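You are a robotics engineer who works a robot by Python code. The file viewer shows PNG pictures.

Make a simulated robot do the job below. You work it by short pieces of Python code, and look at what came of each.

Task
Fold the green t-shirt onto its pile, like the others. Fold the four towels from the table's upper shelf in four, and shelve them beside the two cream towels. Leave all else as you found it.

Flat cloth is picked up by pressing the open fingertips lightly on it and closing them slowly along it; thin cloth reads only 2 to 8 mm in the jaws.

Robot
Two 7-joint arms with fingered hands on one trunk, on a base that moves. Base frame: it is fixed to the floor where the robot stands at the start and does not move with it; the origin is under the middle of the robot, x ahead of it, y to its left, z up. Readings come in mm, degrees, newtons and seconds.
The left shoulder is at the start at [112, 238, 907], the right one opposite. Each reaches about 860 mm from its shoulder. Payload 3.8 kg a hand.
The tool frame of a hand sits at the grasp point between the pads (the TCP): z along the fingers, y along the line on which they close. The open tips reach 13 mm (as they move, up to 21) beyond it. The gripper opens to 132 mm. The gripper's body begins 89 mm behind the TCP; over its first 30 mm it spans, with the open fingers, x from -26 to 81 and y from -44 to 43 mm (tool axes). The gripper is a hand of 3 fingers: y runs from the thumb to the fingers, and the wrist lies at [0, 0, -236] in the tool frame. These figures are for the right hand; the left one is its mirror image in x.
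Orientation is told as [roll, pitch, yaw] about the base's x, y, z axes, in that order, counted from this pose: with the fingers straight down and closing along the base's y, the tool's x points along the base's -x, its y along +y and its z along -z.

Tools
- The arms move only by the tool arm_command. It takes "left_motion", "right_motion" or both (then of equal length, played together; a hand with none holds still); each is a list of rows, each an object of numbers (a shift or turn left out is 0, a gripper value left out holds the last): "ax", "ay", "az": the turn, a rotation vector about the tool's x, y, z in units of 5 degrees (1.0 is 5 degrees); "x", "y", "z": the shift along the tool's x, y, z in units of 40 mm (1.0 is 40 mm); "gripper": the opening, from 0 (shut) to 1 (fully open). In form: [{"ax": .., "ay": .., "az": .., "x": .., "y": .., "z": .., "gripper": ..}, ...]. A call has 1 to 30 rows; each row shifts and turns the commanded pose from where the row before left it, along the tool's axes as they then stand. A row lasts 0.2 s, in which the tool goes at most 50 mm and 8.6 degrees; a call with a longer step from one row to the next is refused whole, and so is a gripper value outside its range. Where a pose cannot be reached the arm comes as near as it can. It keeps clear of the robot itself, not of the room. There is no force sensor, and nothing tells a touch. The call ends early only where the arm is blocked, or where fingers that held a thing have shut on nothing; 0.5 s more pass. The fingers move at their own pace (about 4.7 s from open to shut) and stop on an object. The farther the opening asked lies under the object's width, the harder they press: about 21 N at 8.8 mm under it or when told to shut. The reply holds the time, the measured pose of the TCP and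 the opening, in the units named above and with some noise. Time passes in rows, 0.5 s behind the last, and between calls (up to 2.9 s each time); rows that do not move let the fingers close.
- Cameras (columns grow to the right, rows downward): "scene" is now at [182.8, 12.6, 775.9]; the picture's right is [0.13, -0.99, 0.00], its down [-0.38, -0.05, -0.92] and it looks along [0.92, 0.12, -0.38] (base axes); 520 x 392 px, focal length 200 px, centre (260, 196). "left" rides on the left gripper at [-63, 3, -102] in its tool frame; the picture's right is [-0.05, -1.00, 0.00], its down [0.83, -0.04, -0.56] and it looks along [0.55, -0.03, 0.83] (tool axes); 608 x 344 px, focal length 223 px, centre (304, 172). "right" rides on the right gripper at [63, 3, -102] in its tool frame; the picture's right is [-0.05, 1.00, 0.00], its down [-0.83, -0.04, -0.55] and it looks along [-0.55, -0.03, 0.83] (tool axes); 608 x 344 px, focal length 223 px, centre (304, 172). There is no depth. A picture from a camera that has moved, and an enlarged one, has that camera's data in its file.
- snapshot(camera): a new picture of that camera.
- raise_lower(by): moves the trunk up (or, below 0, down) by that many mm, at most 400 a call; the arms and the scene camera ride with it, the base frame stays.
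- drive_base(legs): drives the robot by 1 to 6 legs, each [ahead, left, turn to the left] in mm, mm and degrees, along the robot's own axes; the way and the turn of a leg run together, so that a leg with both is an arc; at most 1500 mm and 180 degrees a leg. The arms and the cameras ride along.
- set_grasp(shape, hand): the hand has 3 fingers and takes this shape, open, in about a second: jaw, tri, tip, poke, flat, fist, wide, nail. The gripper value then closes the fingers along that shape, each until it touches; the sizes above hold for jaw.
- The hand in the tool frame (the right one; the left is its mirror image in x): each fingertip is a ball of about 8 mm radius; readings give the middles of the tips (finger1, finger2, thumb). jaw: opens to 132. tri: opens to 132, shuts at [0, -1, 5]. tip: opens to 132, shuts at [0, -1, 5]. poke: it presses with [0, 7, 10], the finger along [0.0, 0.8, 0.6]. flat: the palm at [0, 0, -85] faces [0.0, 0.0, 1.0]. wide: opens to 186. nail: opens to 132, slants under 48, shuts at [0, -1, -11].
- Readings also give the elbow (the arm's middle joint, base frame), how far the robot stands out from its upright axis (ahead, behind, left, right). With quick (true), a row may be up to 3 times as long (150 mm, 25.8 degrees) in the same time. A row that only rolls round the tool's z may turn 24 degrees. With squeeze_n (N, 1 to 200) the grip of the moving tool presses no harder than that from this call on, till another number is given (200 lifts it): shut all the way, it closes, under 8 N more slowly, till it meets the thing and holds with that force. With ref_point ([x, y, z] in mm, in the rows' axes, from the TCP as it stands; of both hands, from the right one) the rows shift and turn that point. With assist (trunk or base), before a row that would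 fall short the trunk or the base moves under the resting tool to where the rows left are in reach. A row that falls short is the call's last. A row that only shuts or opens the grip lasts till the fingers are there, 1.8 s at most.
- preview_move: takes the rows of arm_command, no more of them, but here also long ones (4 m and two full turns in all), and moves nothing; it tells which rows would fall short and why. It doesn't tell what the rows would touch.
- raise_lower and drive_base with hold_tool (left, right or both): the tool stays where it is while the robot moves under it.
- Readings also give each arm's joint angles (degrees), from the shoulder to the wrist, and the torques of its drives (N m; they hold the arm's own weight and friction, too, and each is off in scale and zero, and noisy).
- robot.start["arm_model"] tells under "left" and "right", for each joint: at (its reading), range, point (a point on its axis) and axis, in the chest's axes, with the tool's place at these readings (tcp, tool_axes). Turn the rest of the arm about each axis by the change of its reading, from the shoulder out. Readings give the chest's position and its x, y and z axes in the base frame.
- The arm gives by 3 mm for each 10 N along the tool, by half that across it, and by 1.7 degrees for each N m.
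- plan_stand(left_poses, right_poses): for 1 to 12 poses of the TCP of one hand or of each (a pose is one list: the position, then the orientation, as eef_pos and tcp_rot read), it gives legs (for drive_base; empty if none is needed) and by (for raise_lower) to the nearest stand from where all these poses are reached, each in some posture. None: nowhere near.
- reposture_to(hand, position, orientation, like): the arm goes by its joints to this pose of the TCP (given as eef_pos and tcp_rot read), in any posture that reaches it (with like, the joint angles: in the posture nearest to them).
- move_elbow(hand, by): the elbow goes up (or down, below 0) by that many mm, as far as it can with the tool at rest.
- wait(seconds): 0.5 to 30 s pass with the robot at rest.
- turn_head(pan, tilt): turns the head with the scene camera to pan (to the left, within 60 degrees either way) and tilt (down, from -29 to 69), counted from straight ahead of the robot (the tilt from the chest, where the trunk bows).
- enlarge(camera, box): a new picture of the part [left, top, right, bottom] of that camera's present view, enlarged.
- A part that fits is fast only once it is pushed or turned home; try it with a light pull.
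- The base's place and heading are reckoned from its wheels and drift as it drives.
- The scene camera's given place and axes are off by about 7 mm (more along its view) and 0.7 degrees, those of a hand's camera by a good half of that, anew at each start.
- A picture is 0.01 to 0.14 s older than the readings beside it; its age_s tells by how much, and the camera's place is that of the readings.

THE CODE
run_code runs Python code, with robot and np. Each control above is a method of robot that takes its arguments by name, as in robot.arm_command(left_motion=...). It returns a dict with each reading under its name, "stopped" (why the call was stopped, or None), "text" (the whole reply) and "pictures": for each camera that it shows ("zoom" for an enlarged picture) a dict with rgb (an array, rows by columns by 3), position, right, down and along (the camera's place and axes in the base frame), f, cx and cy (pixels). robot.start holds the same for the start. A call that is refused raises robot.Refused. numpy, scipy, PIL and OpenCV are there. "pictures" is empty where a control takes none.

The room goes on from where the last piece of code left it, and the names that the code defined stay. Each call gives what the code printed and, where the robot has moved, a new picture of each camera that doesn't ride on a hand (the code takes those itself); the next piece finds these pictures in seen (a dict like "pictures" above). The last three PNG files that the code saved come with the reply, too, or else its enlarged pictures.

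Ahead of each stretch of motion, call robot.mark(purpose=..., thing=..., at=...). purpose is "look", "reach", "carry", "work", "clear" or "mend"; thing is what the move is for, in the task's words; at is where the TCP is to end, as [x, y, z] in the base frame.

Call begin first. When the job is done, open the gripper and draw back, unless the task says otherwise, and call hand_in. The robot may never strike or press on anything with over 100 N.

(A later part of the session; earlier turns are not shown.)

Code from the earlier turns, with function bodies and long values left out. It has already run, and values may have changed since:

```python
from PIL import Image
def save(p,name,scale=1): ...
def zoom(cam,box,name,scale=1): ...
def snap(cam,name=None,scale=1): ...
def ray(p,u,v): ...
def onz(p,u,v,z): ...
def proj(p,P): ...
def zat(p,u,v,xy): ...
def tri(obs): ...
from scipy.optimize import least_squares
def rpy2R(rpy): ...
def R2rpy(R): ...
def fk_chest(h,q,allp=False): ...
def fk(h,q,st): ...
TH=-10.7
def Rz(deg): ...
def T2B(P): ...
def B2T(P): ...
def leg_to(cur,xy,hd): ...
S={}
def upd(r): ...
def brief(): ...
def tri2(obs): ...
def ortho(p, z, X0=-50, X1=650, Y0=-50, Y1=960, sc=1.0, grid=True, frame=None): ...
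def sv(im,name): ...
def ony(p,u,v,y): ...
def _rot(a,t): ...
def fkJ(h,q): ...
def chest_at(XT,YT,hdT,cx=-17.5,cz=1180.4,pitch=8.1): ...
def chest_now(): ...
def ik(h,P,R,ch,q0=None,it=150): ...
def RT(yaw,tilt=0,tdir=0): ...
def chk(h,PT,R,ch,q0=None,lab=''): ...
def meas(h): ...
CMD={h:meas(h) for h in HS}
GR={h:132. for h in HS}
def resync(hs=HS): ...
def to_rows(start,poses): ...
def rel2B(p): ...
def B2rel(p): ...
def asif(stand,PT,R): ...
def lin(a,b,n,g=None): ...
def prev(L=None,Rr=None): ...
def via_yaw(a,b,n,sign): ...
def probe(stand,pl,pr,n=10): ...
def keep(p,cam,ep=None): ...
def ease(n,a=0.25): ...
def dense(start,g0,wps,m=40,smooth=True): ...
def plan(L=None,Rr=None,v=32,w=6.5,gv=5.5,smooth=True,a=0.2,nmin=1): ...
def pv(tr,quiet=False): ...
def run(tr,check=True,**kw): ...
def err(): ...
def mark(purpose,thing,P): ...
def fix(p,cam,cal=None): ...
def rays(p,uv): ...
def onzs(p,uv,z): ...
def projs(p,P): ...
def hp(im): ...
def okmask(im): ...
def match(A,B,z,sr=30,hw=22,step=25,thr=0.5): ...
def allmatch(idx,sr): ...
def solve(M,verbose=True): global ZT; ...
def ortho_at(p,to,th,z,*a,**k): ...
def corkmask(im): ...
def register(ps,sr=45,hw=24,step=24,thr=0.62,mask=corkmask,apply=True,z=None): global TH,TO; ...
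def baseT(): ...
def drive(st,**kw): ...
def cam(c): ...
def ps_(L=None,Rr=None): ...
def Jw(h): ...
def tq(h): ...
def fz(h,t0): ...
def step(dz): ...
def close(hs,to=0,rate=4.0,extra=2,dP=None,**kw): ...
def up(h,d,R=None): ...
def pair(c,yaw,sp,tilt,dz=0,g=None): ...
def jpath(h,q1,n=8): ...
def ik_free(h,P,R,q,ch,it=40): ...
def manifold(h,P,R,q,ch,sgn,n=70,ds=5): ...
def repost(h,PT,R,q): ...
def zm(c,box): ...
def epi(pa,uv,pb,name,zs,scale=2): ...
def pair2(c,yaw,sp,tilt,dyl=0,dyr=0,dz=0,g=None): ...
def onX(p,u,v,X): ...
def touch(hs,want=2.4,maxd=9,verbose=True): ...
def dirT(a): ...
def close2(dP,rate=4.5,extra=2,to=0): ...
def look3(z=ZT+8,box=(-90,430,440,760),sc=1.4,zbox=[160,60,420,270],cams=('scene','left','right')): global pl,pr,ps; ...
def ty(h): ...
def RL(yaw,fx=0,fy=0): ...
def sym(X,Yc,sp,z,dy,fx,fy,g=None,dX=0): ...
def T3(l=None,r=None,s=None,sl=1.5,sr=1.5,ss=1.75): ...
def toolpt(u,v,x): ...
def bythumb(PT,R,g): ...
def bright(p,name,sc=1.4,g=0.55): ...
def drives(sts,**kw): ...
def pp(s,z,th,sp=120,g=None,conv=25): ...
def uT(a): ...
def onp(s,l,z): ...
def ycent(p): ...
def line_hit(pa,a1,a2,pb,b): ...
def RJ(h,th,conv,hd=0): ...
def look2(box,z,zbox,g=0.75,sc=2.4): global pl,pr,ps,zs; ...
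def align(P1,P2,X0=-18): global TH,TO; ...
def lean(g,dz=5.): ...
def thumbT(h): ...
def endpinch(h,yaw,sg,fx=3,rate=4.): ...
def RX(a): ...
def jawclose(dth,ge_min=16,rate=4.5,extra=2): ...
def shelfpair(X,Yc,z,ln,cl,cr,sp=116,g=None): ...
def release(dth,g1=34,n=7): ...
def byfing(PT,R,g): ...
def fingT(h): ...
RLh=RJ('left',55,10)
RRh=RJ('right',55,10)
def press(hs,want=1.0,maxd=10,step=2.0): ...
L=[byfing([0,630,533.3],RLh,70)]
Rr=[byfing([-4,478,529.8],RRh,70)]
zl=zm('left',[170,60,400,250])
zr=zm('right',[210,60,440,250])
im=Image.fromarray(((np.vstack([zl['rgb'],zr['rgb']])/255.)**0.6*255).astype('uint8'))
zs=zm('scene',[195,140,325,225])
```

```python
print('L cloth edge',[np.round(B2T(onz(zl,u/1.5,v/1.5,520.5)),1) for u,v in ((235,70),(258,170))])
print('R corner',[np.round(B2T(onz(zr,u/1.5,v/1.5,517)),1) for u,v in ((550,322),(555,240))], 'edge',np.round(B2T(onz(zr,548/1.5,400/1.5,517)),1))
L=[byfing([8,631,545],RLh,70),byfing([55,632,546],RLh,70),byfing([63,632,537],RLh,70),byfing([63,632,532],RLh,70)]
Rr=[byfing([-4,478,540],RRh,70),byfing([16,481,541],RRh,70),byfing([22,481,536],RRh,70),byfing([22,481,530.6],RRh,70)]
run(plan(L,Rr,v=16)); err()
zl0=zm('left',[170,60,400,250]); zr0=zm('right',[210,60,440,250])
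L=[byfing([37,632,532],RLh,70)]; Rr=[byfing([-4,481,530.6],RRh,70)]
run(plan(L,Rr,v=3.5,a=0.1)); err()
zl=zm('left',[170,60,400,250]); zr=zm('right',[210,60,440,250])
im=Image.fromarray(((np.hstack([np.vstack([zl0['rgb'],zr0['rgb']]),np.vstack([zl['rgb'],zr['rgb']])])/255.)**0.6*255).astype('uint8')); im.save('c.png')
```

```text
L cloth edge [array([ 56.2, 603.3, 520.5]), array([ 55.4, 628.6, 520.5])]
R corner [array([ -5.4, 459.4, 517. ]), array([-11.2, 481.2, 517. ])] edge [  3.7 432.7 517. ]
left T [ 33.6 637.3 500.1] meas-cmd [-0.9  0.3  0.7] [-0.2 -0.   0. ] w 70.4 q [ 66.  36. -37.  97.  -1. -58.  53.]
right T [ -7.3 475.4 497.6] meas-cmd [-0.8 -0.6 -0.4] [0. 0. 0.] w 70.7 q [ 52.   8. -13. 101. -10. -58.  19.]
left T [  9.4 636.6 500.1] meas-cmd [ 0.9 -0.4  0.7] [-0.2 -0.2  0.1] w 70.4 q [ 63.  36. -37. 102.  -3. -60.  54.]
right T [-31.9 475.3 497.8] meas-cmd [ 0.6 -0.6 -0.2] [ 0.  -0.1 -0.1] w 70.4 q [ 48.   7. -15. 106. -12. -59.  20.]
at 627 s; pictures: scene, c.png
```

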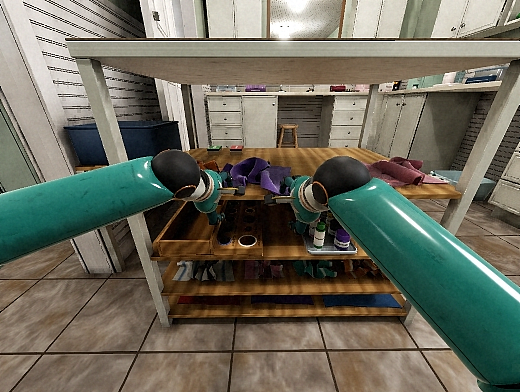

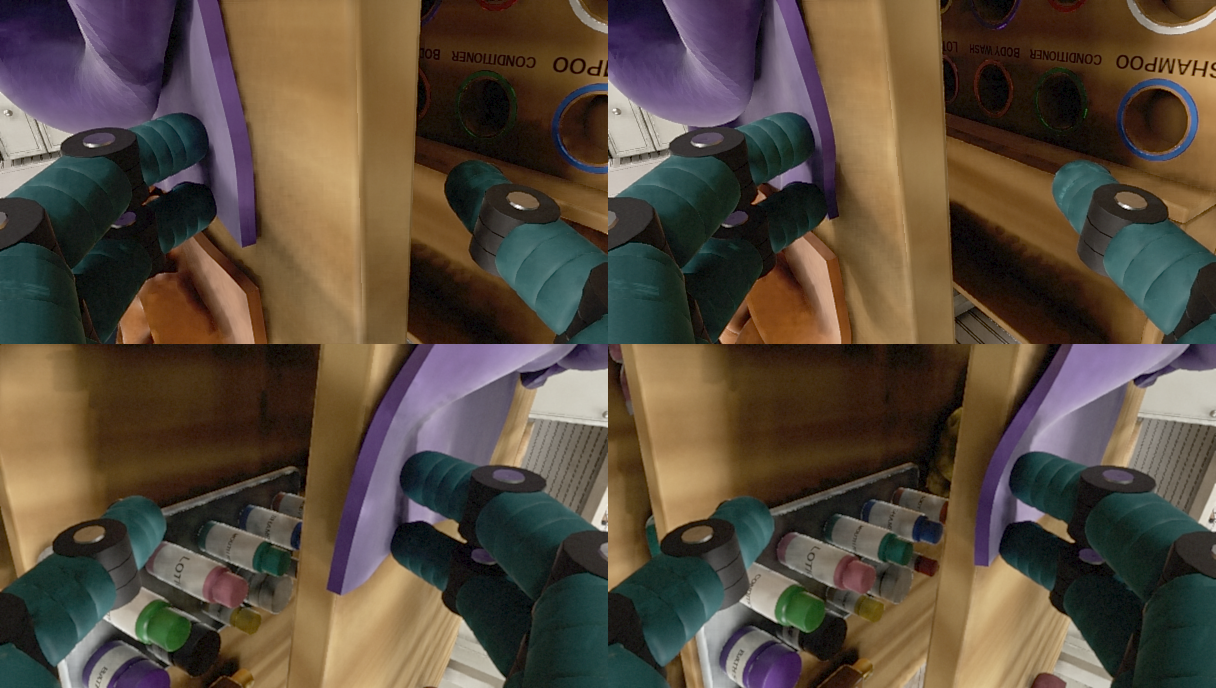

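```python
for z in (518,521):
    print(z,'L before',np.round(B2T(onz(zl0,256,244,z)),1),'edge',np.round(B2T(onz(zl0,362,200,z)),1),'after',np.round(B2T(onz(zl,838-608,216,z)),1),'edge',np.round(B2T(onz(zl,895-608,200,z)),1))
for z in (515,518):
    print(z,'R before',np.round(B2T(onz(zr0,328,588-344,z)),1),'edge',np.round(B2T(onz(zr0,338,620-344,z)),1),'after',np.round(B2T(onz(zr,975-608,564-344,z)),1),'edge',np.round(B2T(onz(zr,985-608,620-344,z)),1))
bright(zl,'a.png',2,0.6); bright(zr,'c.png',2,0.6)
zs=zm('scene',[205,150,305,215]); bright(zs,'b.png',1.8,0.55)
```

```text
518 L before [ 57.4 664.1 518. ] edge [ -0.9 625.4 518. ] after [ 56.2 662.9 518. ] edge [  6.3 637.  518. ]
521 L before [ 49.3 658.9 521. ] edge [ -4.8 622.9 521. ] after [ 46.5 657.8 521. ] edge [  0.2 633.8 521. ]
515 R before [ -7.5 461.6 515. ] edge [  4.5 443.1 515. ] after [  0.2 457.2 515. ] edge [ 27.9 416.6 515. ]
518 R before [-14.3 465.9 518. ] edge [ -3.2 448.7 518. ] after [ -8.8 461.8 518. ] edge [ 17.  424.1 518. ]
at 627 s; pictures: a.png, c.png, b.png
```

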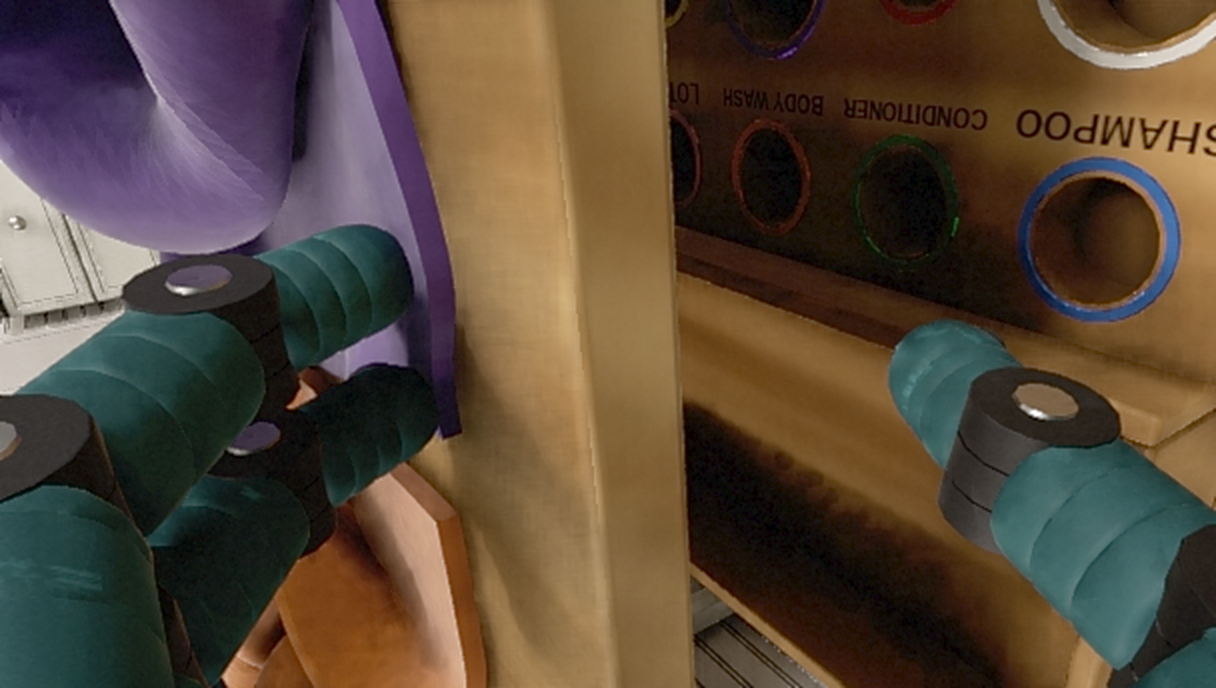

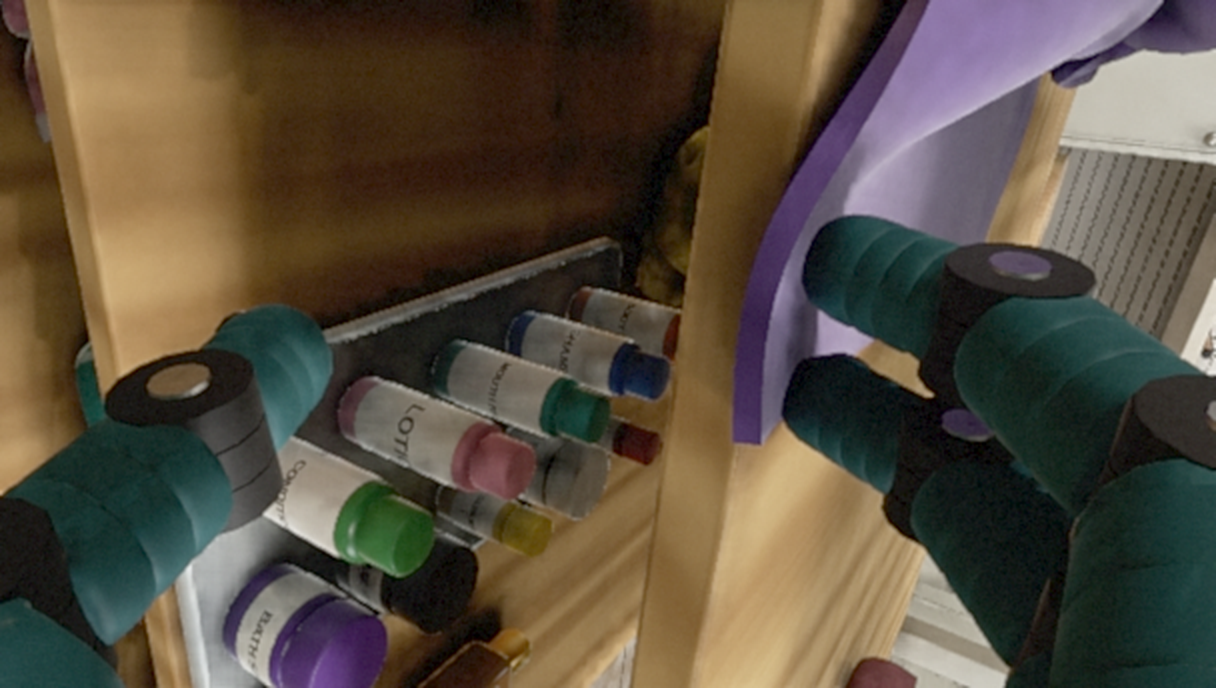

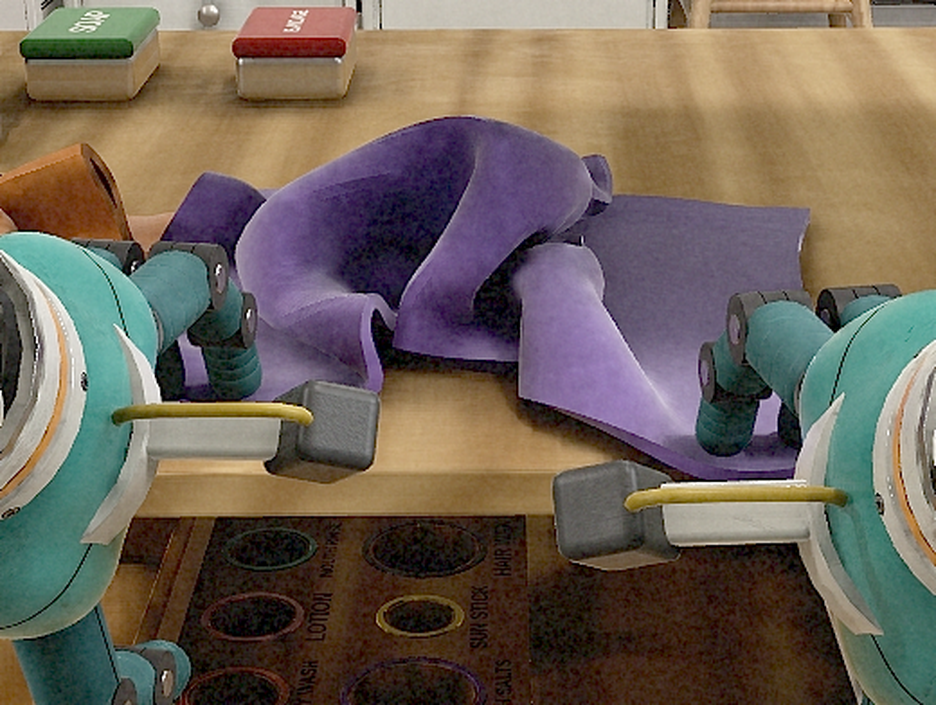

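```python
ch=chest_now()
RLs=RT(-4,35,-6); RRs=RT(-176,35,6)
for ln in (30,35,45):
    chk('left',[75,645,540],RT(-4,ln,-6),ch,lab=str(ln)); chk('right',[15,470,540],RT(-176,ln,6),ch,lab=str(ln))
L=[byfing([25,633,548],RLh,68),byfing([-35,640,556],RLh,62),(T2B([-62,648,575]),RT(-55,48,-8),52),(T2B([50,648,585]),RLs,46)]
Rr=[byfing([-12,479,544],RRh,68),byfing([-45,470,556],RRh,62),(T2B([-72,462,575]),RT(-125,48,8),52),(T2B([0,468,585]),RRs,46)]
tr=plan(L,Rr,v=30,w=7.5); pv(tr)
```

```text
30 left [ 75 645 540] err 0.0 0.0 [ 80.   9.   1.  78.   1. -87. 104.] elbowT [-306.  749.  638.]
30 right [ 15 470 540] err 0.0 0.0 [ 74.  -7.   9.  91. -15. -91.  94.] elbowT [-368.  412.  614.]
35 left [ 75 645 540] err 0.0 0.0 [ 76.   9.  -0.  83.  -1. -83. 105.] elbowT [-322.  753.  624.]
35 right [ 15 470 540] err 0.0 0.0 [ 70.  -6.   5.  95. -14. -87.  96.] elbowT [-383.  402.  601.]
45 left [ 75 645 540] err 0.0 0.0 [ 70.   8.  -2.  89.  -5. -73. 106.] elbowT [-353.  759.  600.]
45 right [ 15 470 540] err 0.0 0.0 [ 63.  -4.   0. 100. -13. -76.  99.] elbowT [-414.  385.  581.]
preview 18 rows ok
at 627 s; pictures: scene
```

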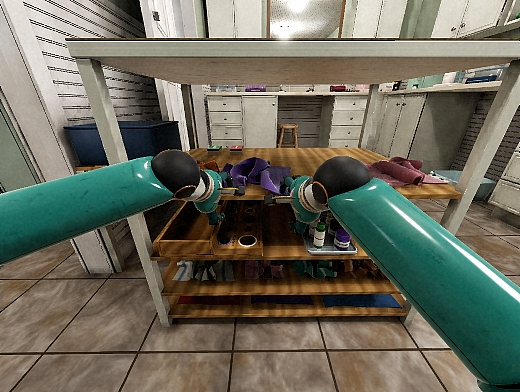

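```python
L[-1]=(T2B([42,652,578]),RLs,46); Rr[-1]=(T2B([-5,466,575]),RRs,46)
mark('reach','purple towel',T2B([15,470,535]))
run(plan(L,Rr,v=30,w=7.5)); err()
pl=cam('left'); pr=cam('right'); ps=cam('scene'); zs=zm('scene',[195,130,325,220])
o=np.hstack([ortho(p,523,-40,160,420,720,2.0) for p in (zs,pl,pr)]); sv(((o/255.)**0.6*255).astype('uint8'),'a.png')
im=Image.fromarray(((np.vstack([pl['rgb'],pr['rgb']])/255.)**0.6*255).astype('uint8')); im.resize((im.width*3//2,im.height*3//2),Image.LANCZOS).save('c.png')
bright(zs,'b.png',1.6,0.55)
```

```text
left T [ 41.  651.3 575.1] meas-cmd [-1.  -0.7 -2.9] [ 0.1  0.3 -0.2] w 45.6 q [ 74.   8.   0.  95.  -2. -93. 104.]
right T [ -5.8 466.3 573. ] meas-cmd [-0.8  0.3 -2. ] [-0.2  0.2 -0.1] w 45.6 q [ 70. -11.   9. 102. -19. -93.  89.]
at 631 s; pictures: scene, a.png, c.png, b.png
```

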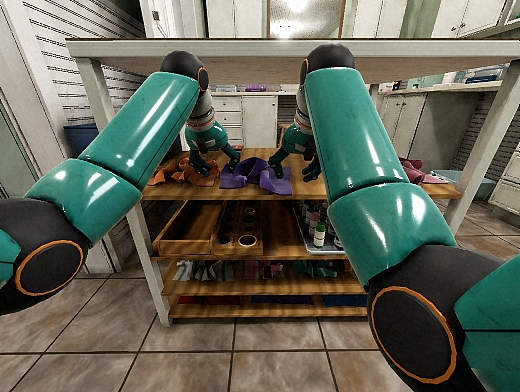

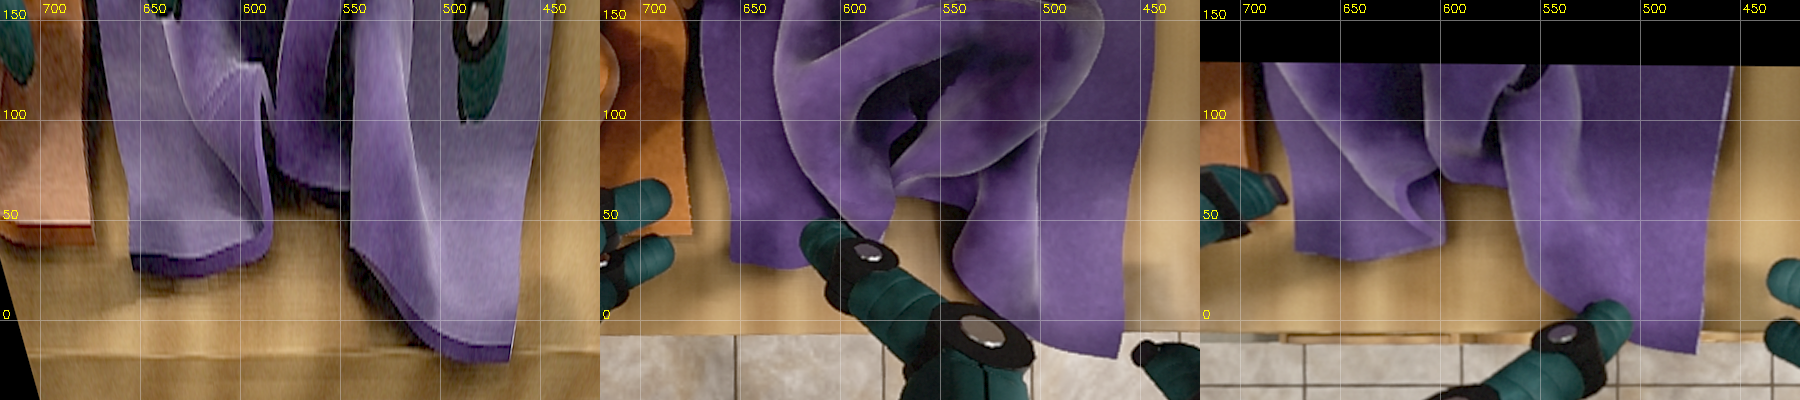

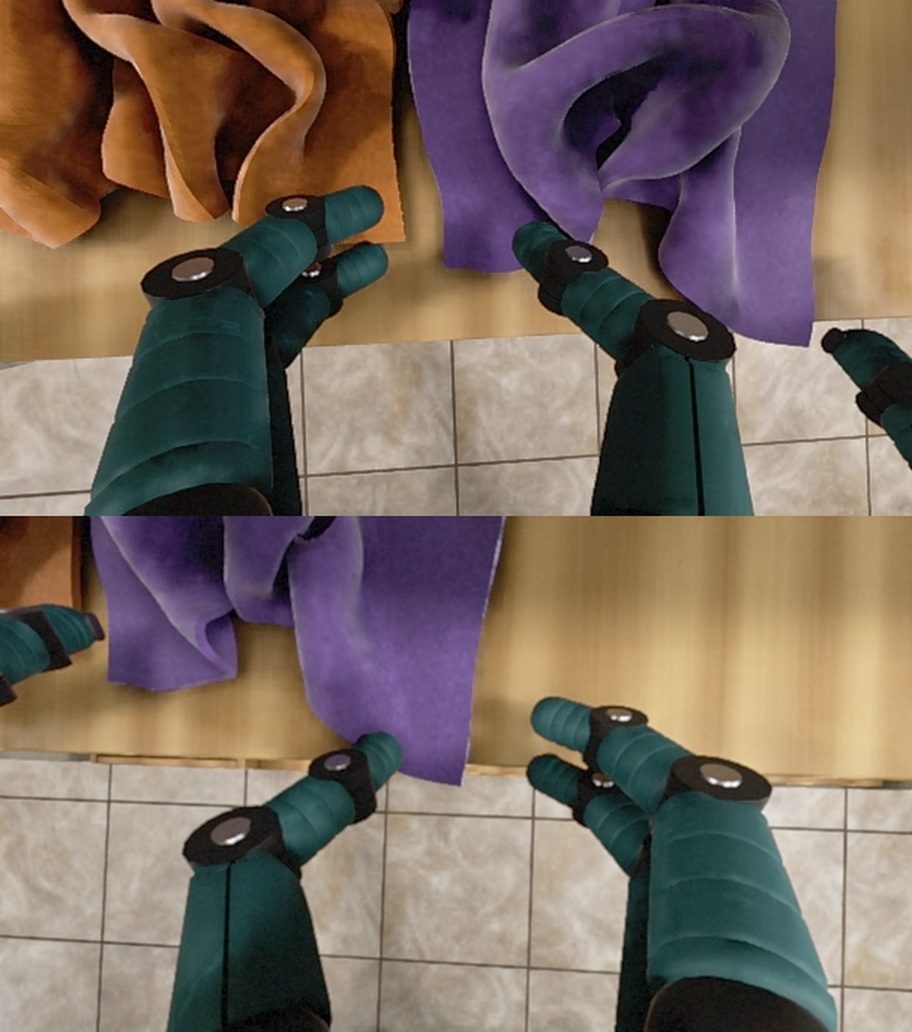

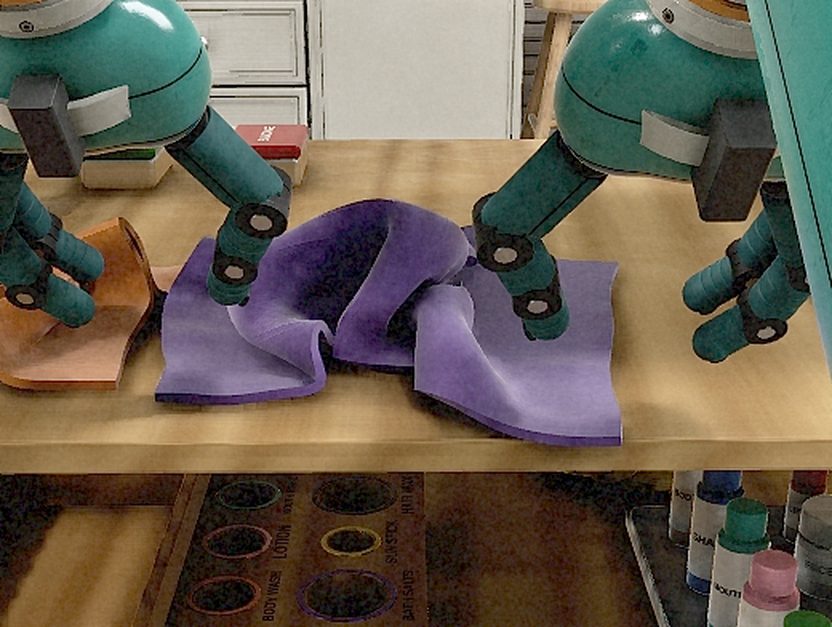

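```python
def sidepose(h,th,fi,fx=35):
    """thumb tip at th, lower finger tip at fi (T); fingers lean forward by fx"""
    th=np.array(th,float); fi=np.array(fi,float); vw=Rz(TH)@(fi-th); d=np.linalg.norm(vw)
    yy=np.sqrt(max(d*d-144-1.2,4)); g=yy-17.3
    y0=0 if h=='left' else -180
    best=None
    for sx in (12,-12):
        vt=np.array([sx,yy,1.1])
        s=least_squares(lambda x:RL(x[0],fx,x[1])@vt-vw,[y0,0])
        R=RL(s.x[0],fx,s.x[1])
        if (R@np.array([sx,0,0]))[2]<0: best=(R,s.x)
    R,x=best
    return (T2B(th)-R@np.array([0,-(g/2+9),4.]),R,max(g,0)),x
thL=np.array([56,616,521+12.2]); fiL=np.array([46,665.5,521+8.]); thR=np.array([16,507,518+12.2]); fiR=np.array([6,459.5,518+8.])
pL,x=sidepose('left',thL,fiL); print(B2T(pL[0]),pL[2],x); pR,x=sidepose('right',thR,fiR); print(B2T(pR[0]),pR[2],x)
dz=lambda p,d:(p[0]+[0,0,d],p[1],p[2])
run(plan([dz(pL,22),dz(pL,6)],[dz(pR,22),dz(pR,6)],v=14)); err()
press(['left','right'],want=1.5,maxd=12,step=2.0)
print(thumbT('left'),thumbT('right'),S['left_fingertips'],S['right_fingertips'])
zl=zm('left',[200,70,420,230]); zr=zm('right',[190,70,410,230])
im=Image.fromarray(((np.vstack([zl['rgb'],zr['rgb']])/255.)**0.6*255).astype('uint8')); im.resize((im.width*3//2,im.height*3//2),Image.LANCZOS).save('c.png')
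zs=zm('scene',[200,150,310,205]); bright(zs,'b.png',2.2,0.55)
```

```text
[ 53.3  640.62 538.28] 31.920828924348687 [-0.38  4.2 ]
[ 13.3  483.4  535.28] 29.909003378592946 [-179.6    -4.37]
left T [ 52.8 640.2 542. ] meas-cmd [-0.5 -0.4 -2.3] [-0.1  0.1 -0.1] w 31.3 q [ 75.   6.  -4.  86. -11. -88. 110.]
right T [ 12.6 482.9 539. ] meas-cmd [-0.7 -0.5 -2.3] [-0.2  0.1 -0.1] w 30.3 q [ 71. -11.   4.  91. -27. -86. 100.]
{'left': (np.float64(-2.0), np.float64(-0.7), 32.0), 'right': (np.float64(-2.0), np.float64(-0.5), 29.9)}
[ 56.  616.  537.2] [ 16.  507.  534.2] [[-11.6, 24.2, 4.9], [11.5, 23.5, 4.7], [-0.3, -25.6, 4.1]] [[12.3, 22.8, 4.8], [-10.9, 24.0, 4.9], [0.1, -22.6, 3.7]]
at 633 s; pictures: scene, c.png, b.png
```

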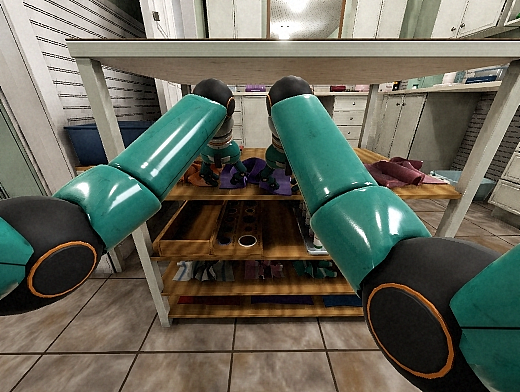

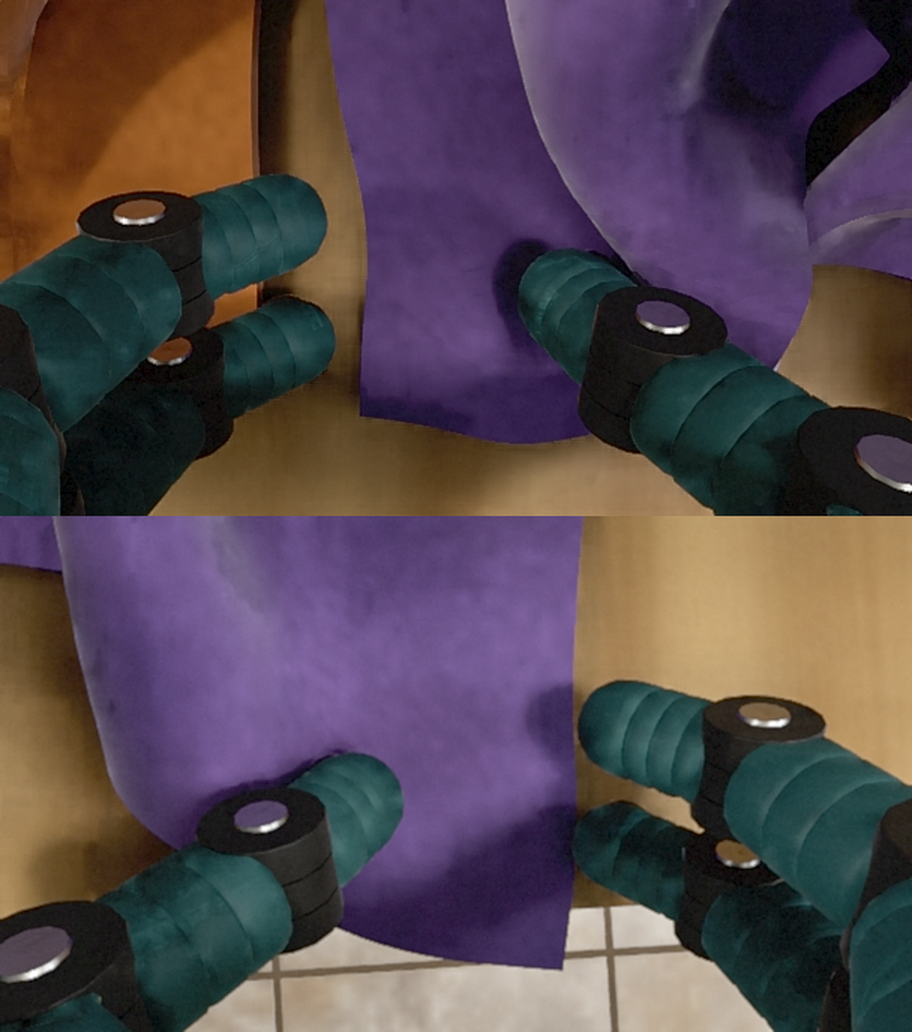

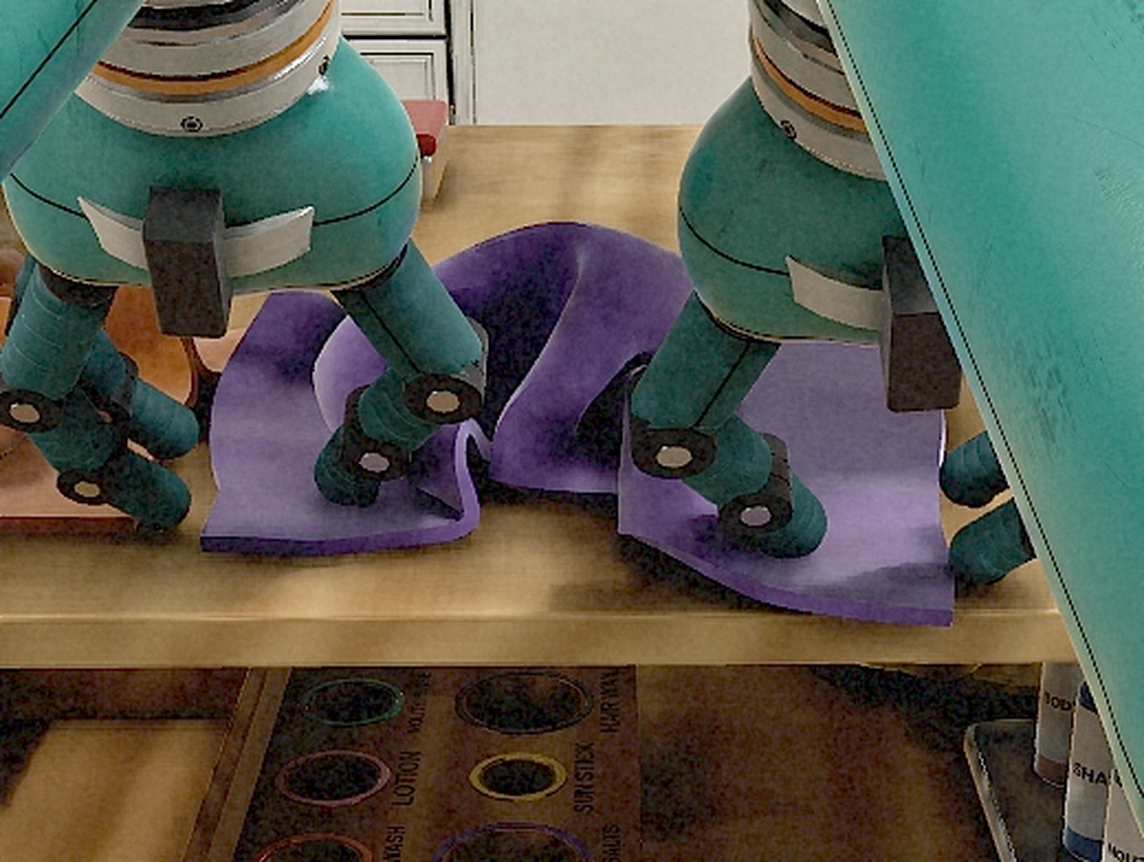

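```python
def sideclose(hs,fy0,fy1=8,fx=35,dzs=-1.2,rate=3.2):
    n=int(np.ceil(max(GR[h] for h in hs)/rate)); tr={}
    for h in hs:
        p=thumbT(h); g0=GR[h]; sg=1 if h=='left' else -1; yaw=0 if h=='left' else -180; seq=[]
        for i in range(n+2):
            f=min(1,(i+1)/n); g=g0*(1-f); ge=max(g,6)
            P,R,_=bythumb(p+[0,0,dzs*min(1,(i+1)/2)],RL(yaw,fx,sg*(fy0+(fy1-fy0)*f)),ge); seq.append((P,R,g))
        tr[h]=seq
    return run(tr,check=False)
sideclose(['left','right'],4.3)
err(); print(S['left_fingertips'],S['right_fingertips'])
zl=zm('left',[200,70,420,230]); zr=zm('right',[190,70,410,230])
im=Image.fromarray(((np.vstack([zl['rgb'],zr['rgb']])/255.)**0.6*255).astype('uint8')); im.resize((im.width*3//2,im.height*3//2),Image.LANCZOS).save('c.png')
zs=zm('scene',[200,150,310,205]); bright(zs,'b.png',2.2,0.55)
```

```text
left T [ 52.1 628.1 540.3] meas-cmd [-1.1  0.7 -0.5] [ 0.2 -0.2 -0.2] w 2.0 q [ 76.   4.  -6.  83. -16. -88. 113.]
right T [ 12.9 495.3 538.1] meas-cmd [-0.3 -0.4  0.3] [-0.2  0.2  0.2] w 2.0 q [ 73. -12.   2.  87. -32. -86. 102.]
[[-12.7, 4.1, 3.1], [12.1, 4.0, 2.5], [0.4, -0.9, -1.6]] [[12.2, 4.6, 2.7], [-11.2, 4.3, 2.8], [-1.1, 0.0, -1.4]]
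at 636 s; pictures: scene, c.png, b.png
```

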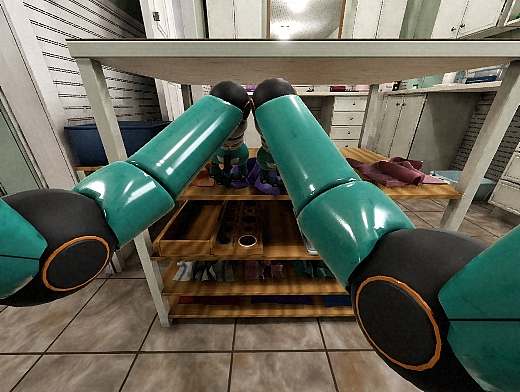

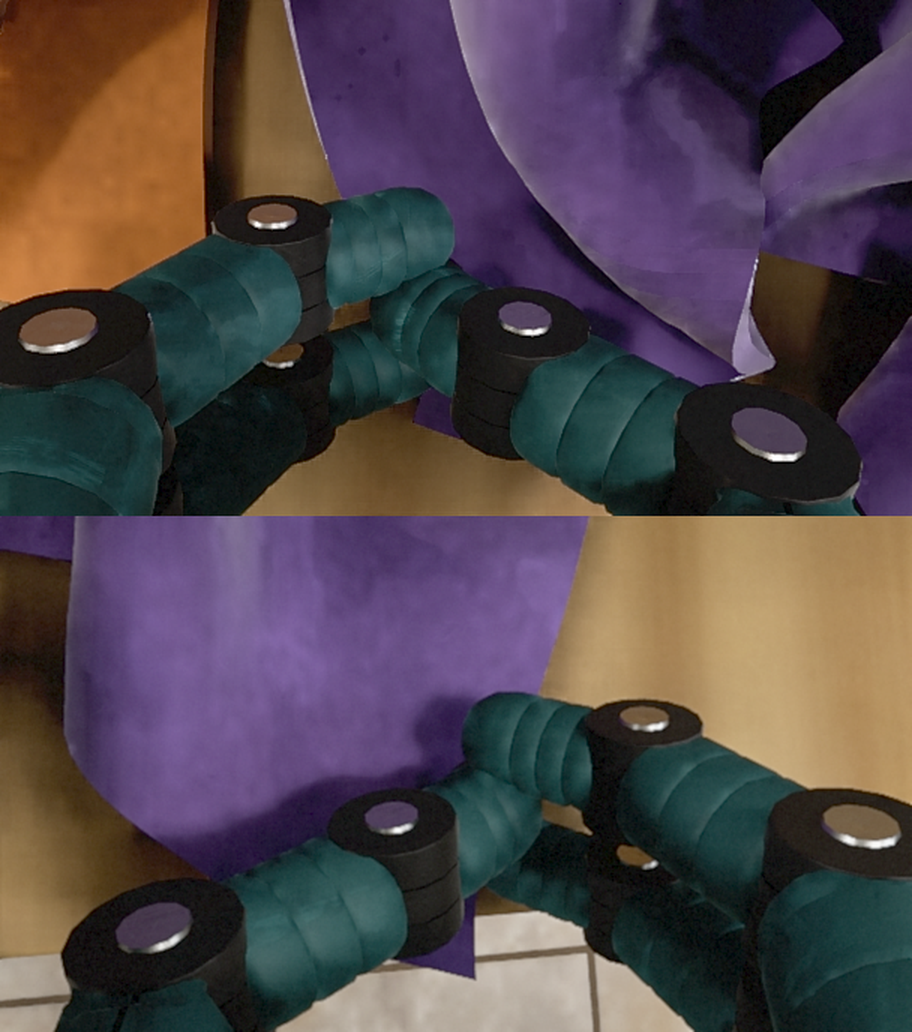

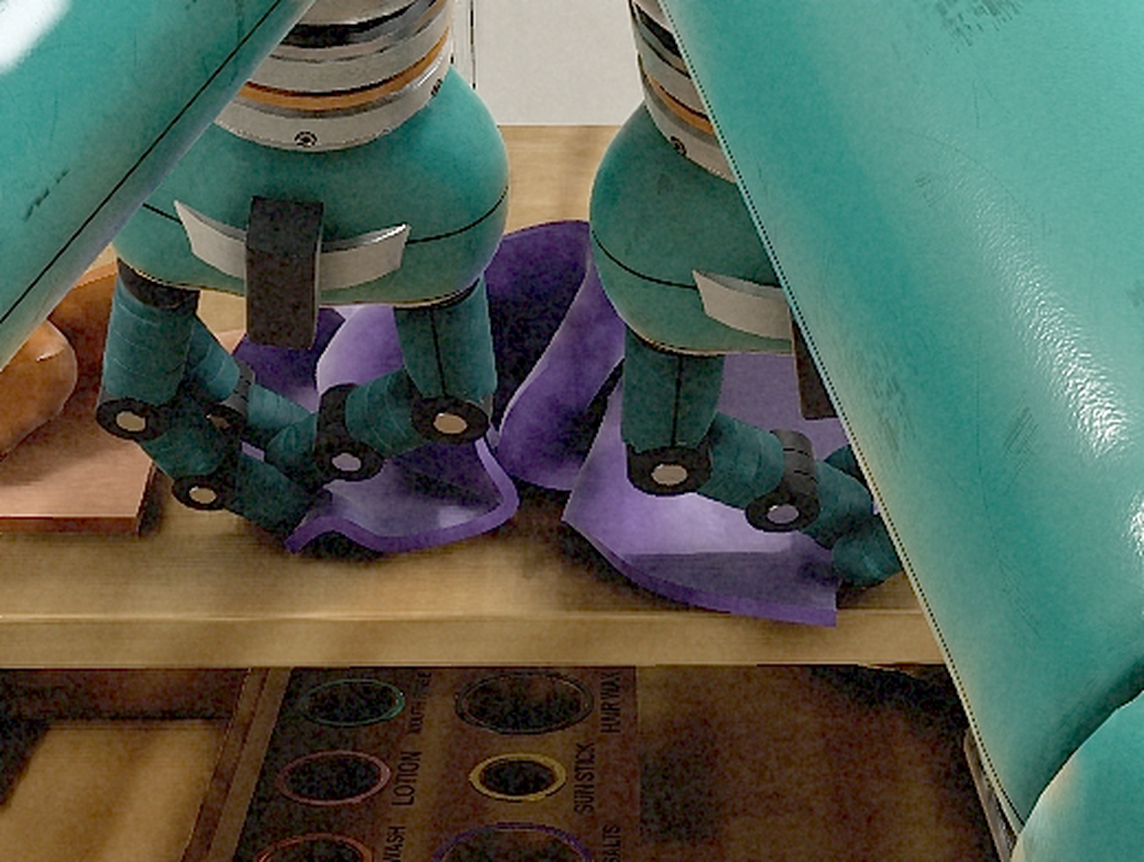

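```python
mark('mend','purple towel',T2B([60,575,548]))
PL=B2T(CMD['left'][0]); PR=B2T(CMD['right'][0])
L=[(T2B(PL+[-2,1,10]),CMD['left'][1],12),(T2B([35,615,580]),RL(0,38,2),30),(T2B([35,590,590]),RL(0,40,0),48)]
Rr=[(T2B(PR+[-2,-3,10]),CMD['right'][1],12),(T2B([-30,470,580]),RT(-150,42,8),30),(T2B([-85,440,560]),RT(-100,55,12),48)]
run(plan(L,Rr,v=28,w=7.5)); err()
pl=cam('left'); pr=cam('right'); ps=cam('scene'); zs=zm('scene',[195,130,325,220])
o=np.hstack([ortho(p,523,-40,200,440,700,2.0) for p in (zs,pl)]+[ortho(pl,550,-40,200,440,700,2.0)]); sv(((o/255.)**0.6*255).astype('uint8'),'a.png')
bright(pl,'c.png',1.8,0.55)
bright(zs,'b.png',1.8,0.55)
```

```text
left T [ 34.5 590.2 587.7] meas-cmd [-0.5  0.2 -2.3] [ 0.2  0.2 -0.1] w 47.6 q [ 75.   2.  -7.  94. -13. -90. 113.]
right T [-85.8 440.4 557.3] meas-cmd [-0.8  0.4 -2.7] [-0.2  0.2  0.1] w 47.3 q [ 44.  19. -17. 126.  -4. -72.  44.]
at 639 s; pictures: scene, a.png, c.png, b.png
```

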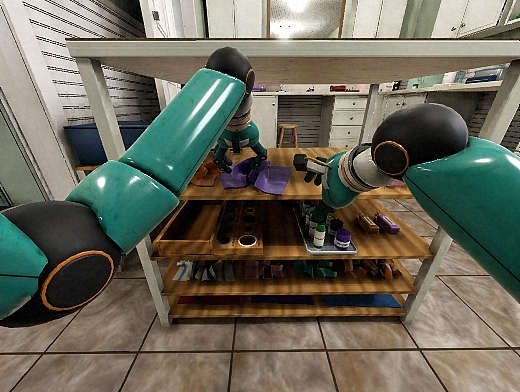

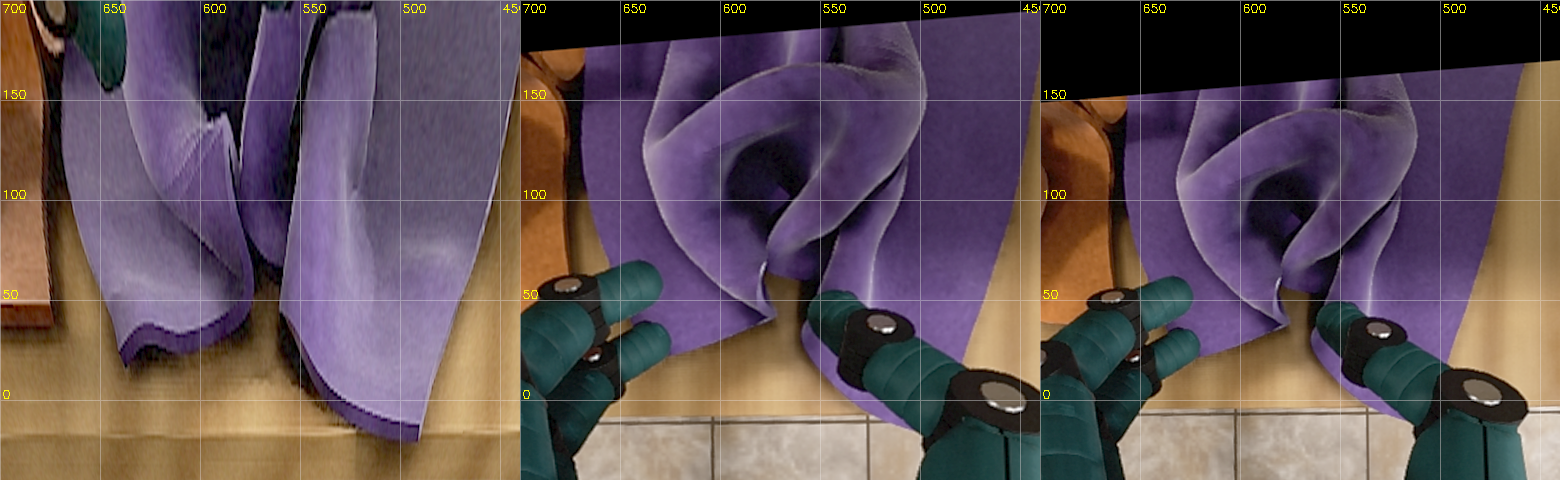

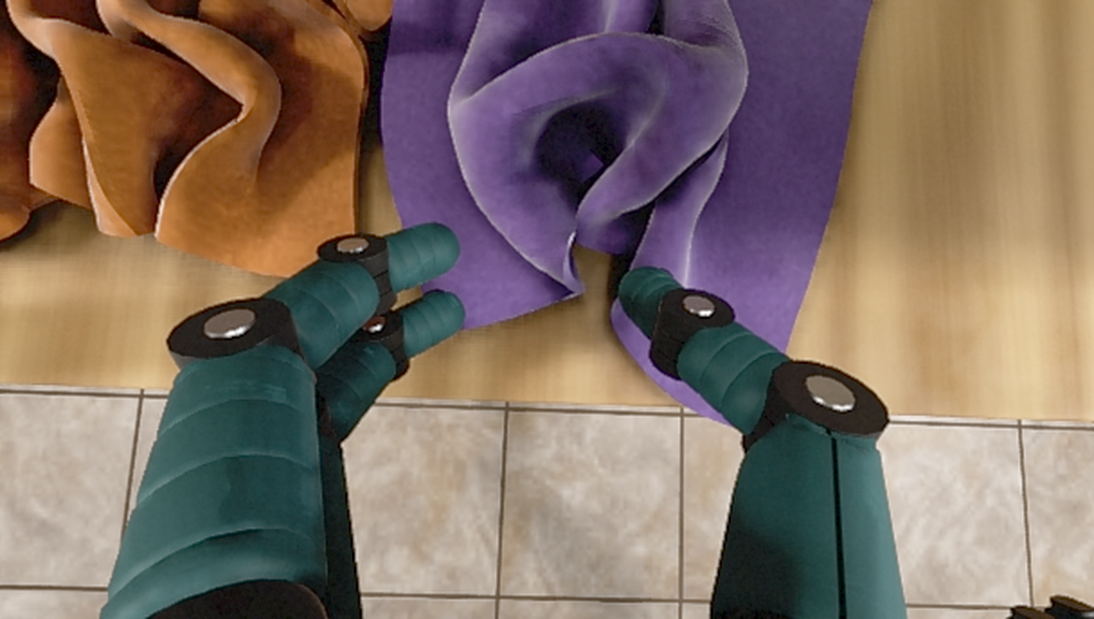

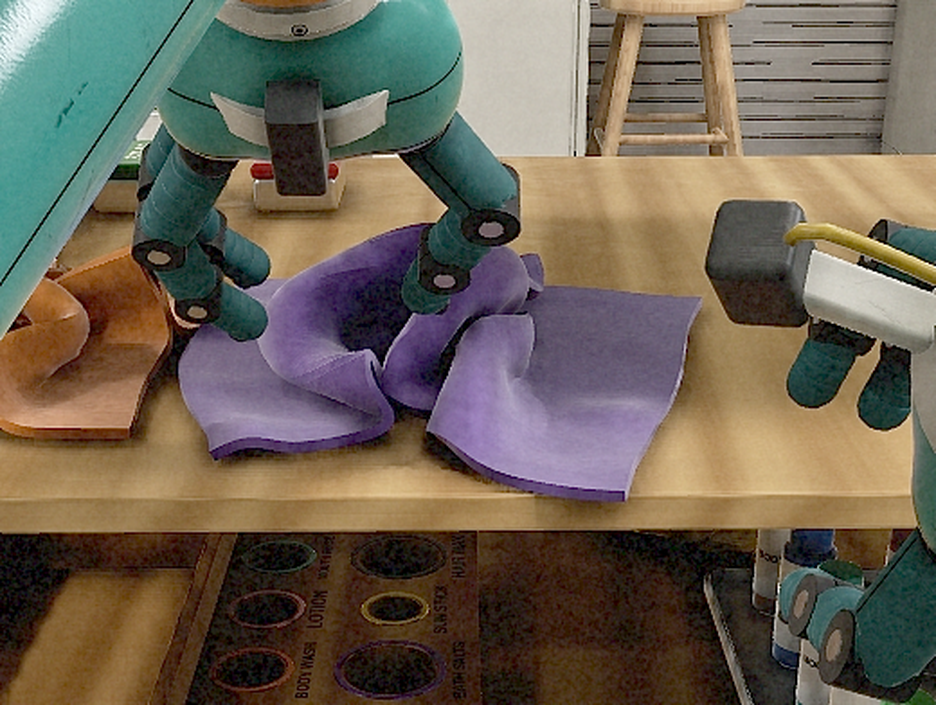

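```python
R=RL(0,40,3)
run(plan(L=[(T2B([50,592,565]),R,44),(T2B([59,592,548]),R,42)],v=18))
close(['left'],rate=4.6); err(); print(S['left_fingertips'])
zl=zm('left',[200,70,420,230]); bright(zl,'a.png',1.4,0.55)
if S['left_grip_width']>3:
    run(plan(L=[up('left',[-25,2,2]),up('left',[-52,4,2])],v=14)); err()
pl=cam('left'); pr=cam('right'); zs=zm('scene',[195,130,325,220])
im=Image.fromarray(((np.vstack([pl['rgb'],pr['rgb']])/255.)**0.6*255).astype('uint8')); im.resize((im.width*3//2,im.height*3//2),Image.LANCZOS).save('c.png')
bright(zs,'b.png',1.8,0.55)
```

```text
left T [ 58.1 592.3 546. ] meas-cmd [-0.9  0.3 -2. ] [ 0.1  0.2 -0. ] w 7.8 q [ 76.   2.  -7.  83. -16. -82. 116.]
right T [-86.1 440.5 558.2] meas-cmd [-1.1  0.5 -1.8] [-0.1  0.3  0.1] w 47.3 q [ 44.  19. -17. 126.  -4. -73.  44.]
[[-11.5, 8.7, 4.9], [12.8, 8.4, 3.7], [-0.2, -7.6, 2.8]]
left T [  5.9 596.5 547.5] meas-cmd [-1.1  0.5 -2.5] [ 0.1  0.2 -0. ] w 7.1 q [ 68.   1. -11.  96. -18. -88. 115.]
right T [-86.1 440.5 558.1] meas-cmd [-1.1  0.5 -1.9] [-0.1  0.3  0.1] w 47.3 q [ 44.  19. -17. 126.  -4. -73.  45.]
at 645 s; pictures: scene, a.png, c.png, b.png
```

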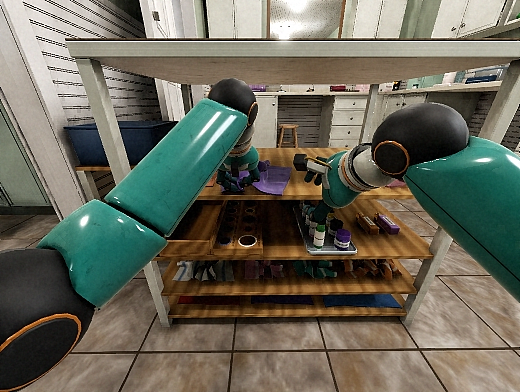

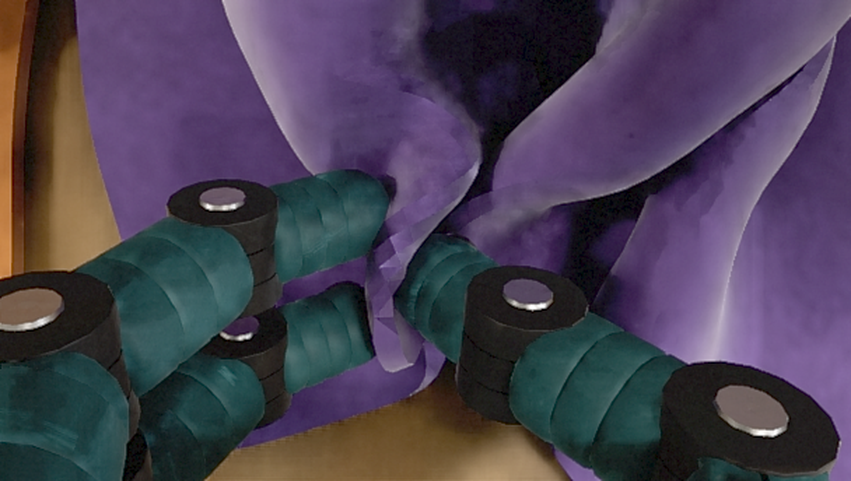

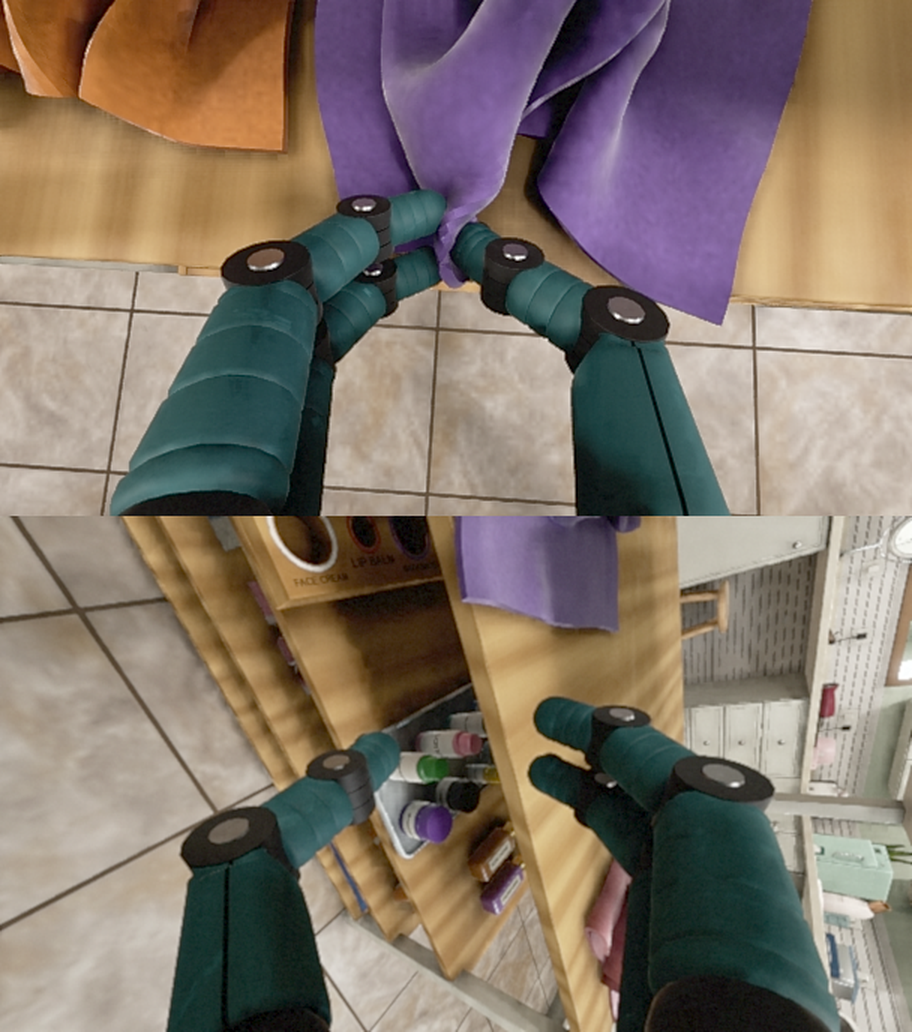

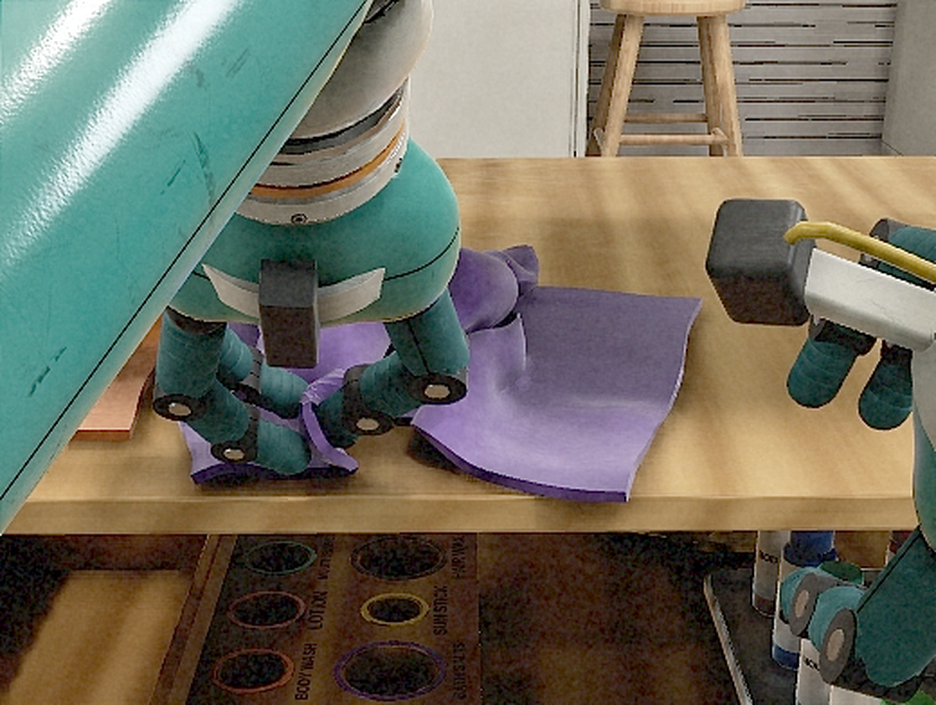

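```python
run(plan(L=[up('left',[-33,4,-2])],v=12))
pl=cam('left'); zs=zm('scene',[195,130,325,220]); bright(zs,'b.png',1.8,0.55); bright(pl,'c.png',1.6,0.55)
o=np.hstack([ortho(p,523,-70,140,440,700,2.0) for p in (zs,pl)]); sv(((o/255.)**0.6*255).astype('uint8'),'a.png')
```

```text
at 646 s; pictures: scene, b.png, c.png, a.png
```

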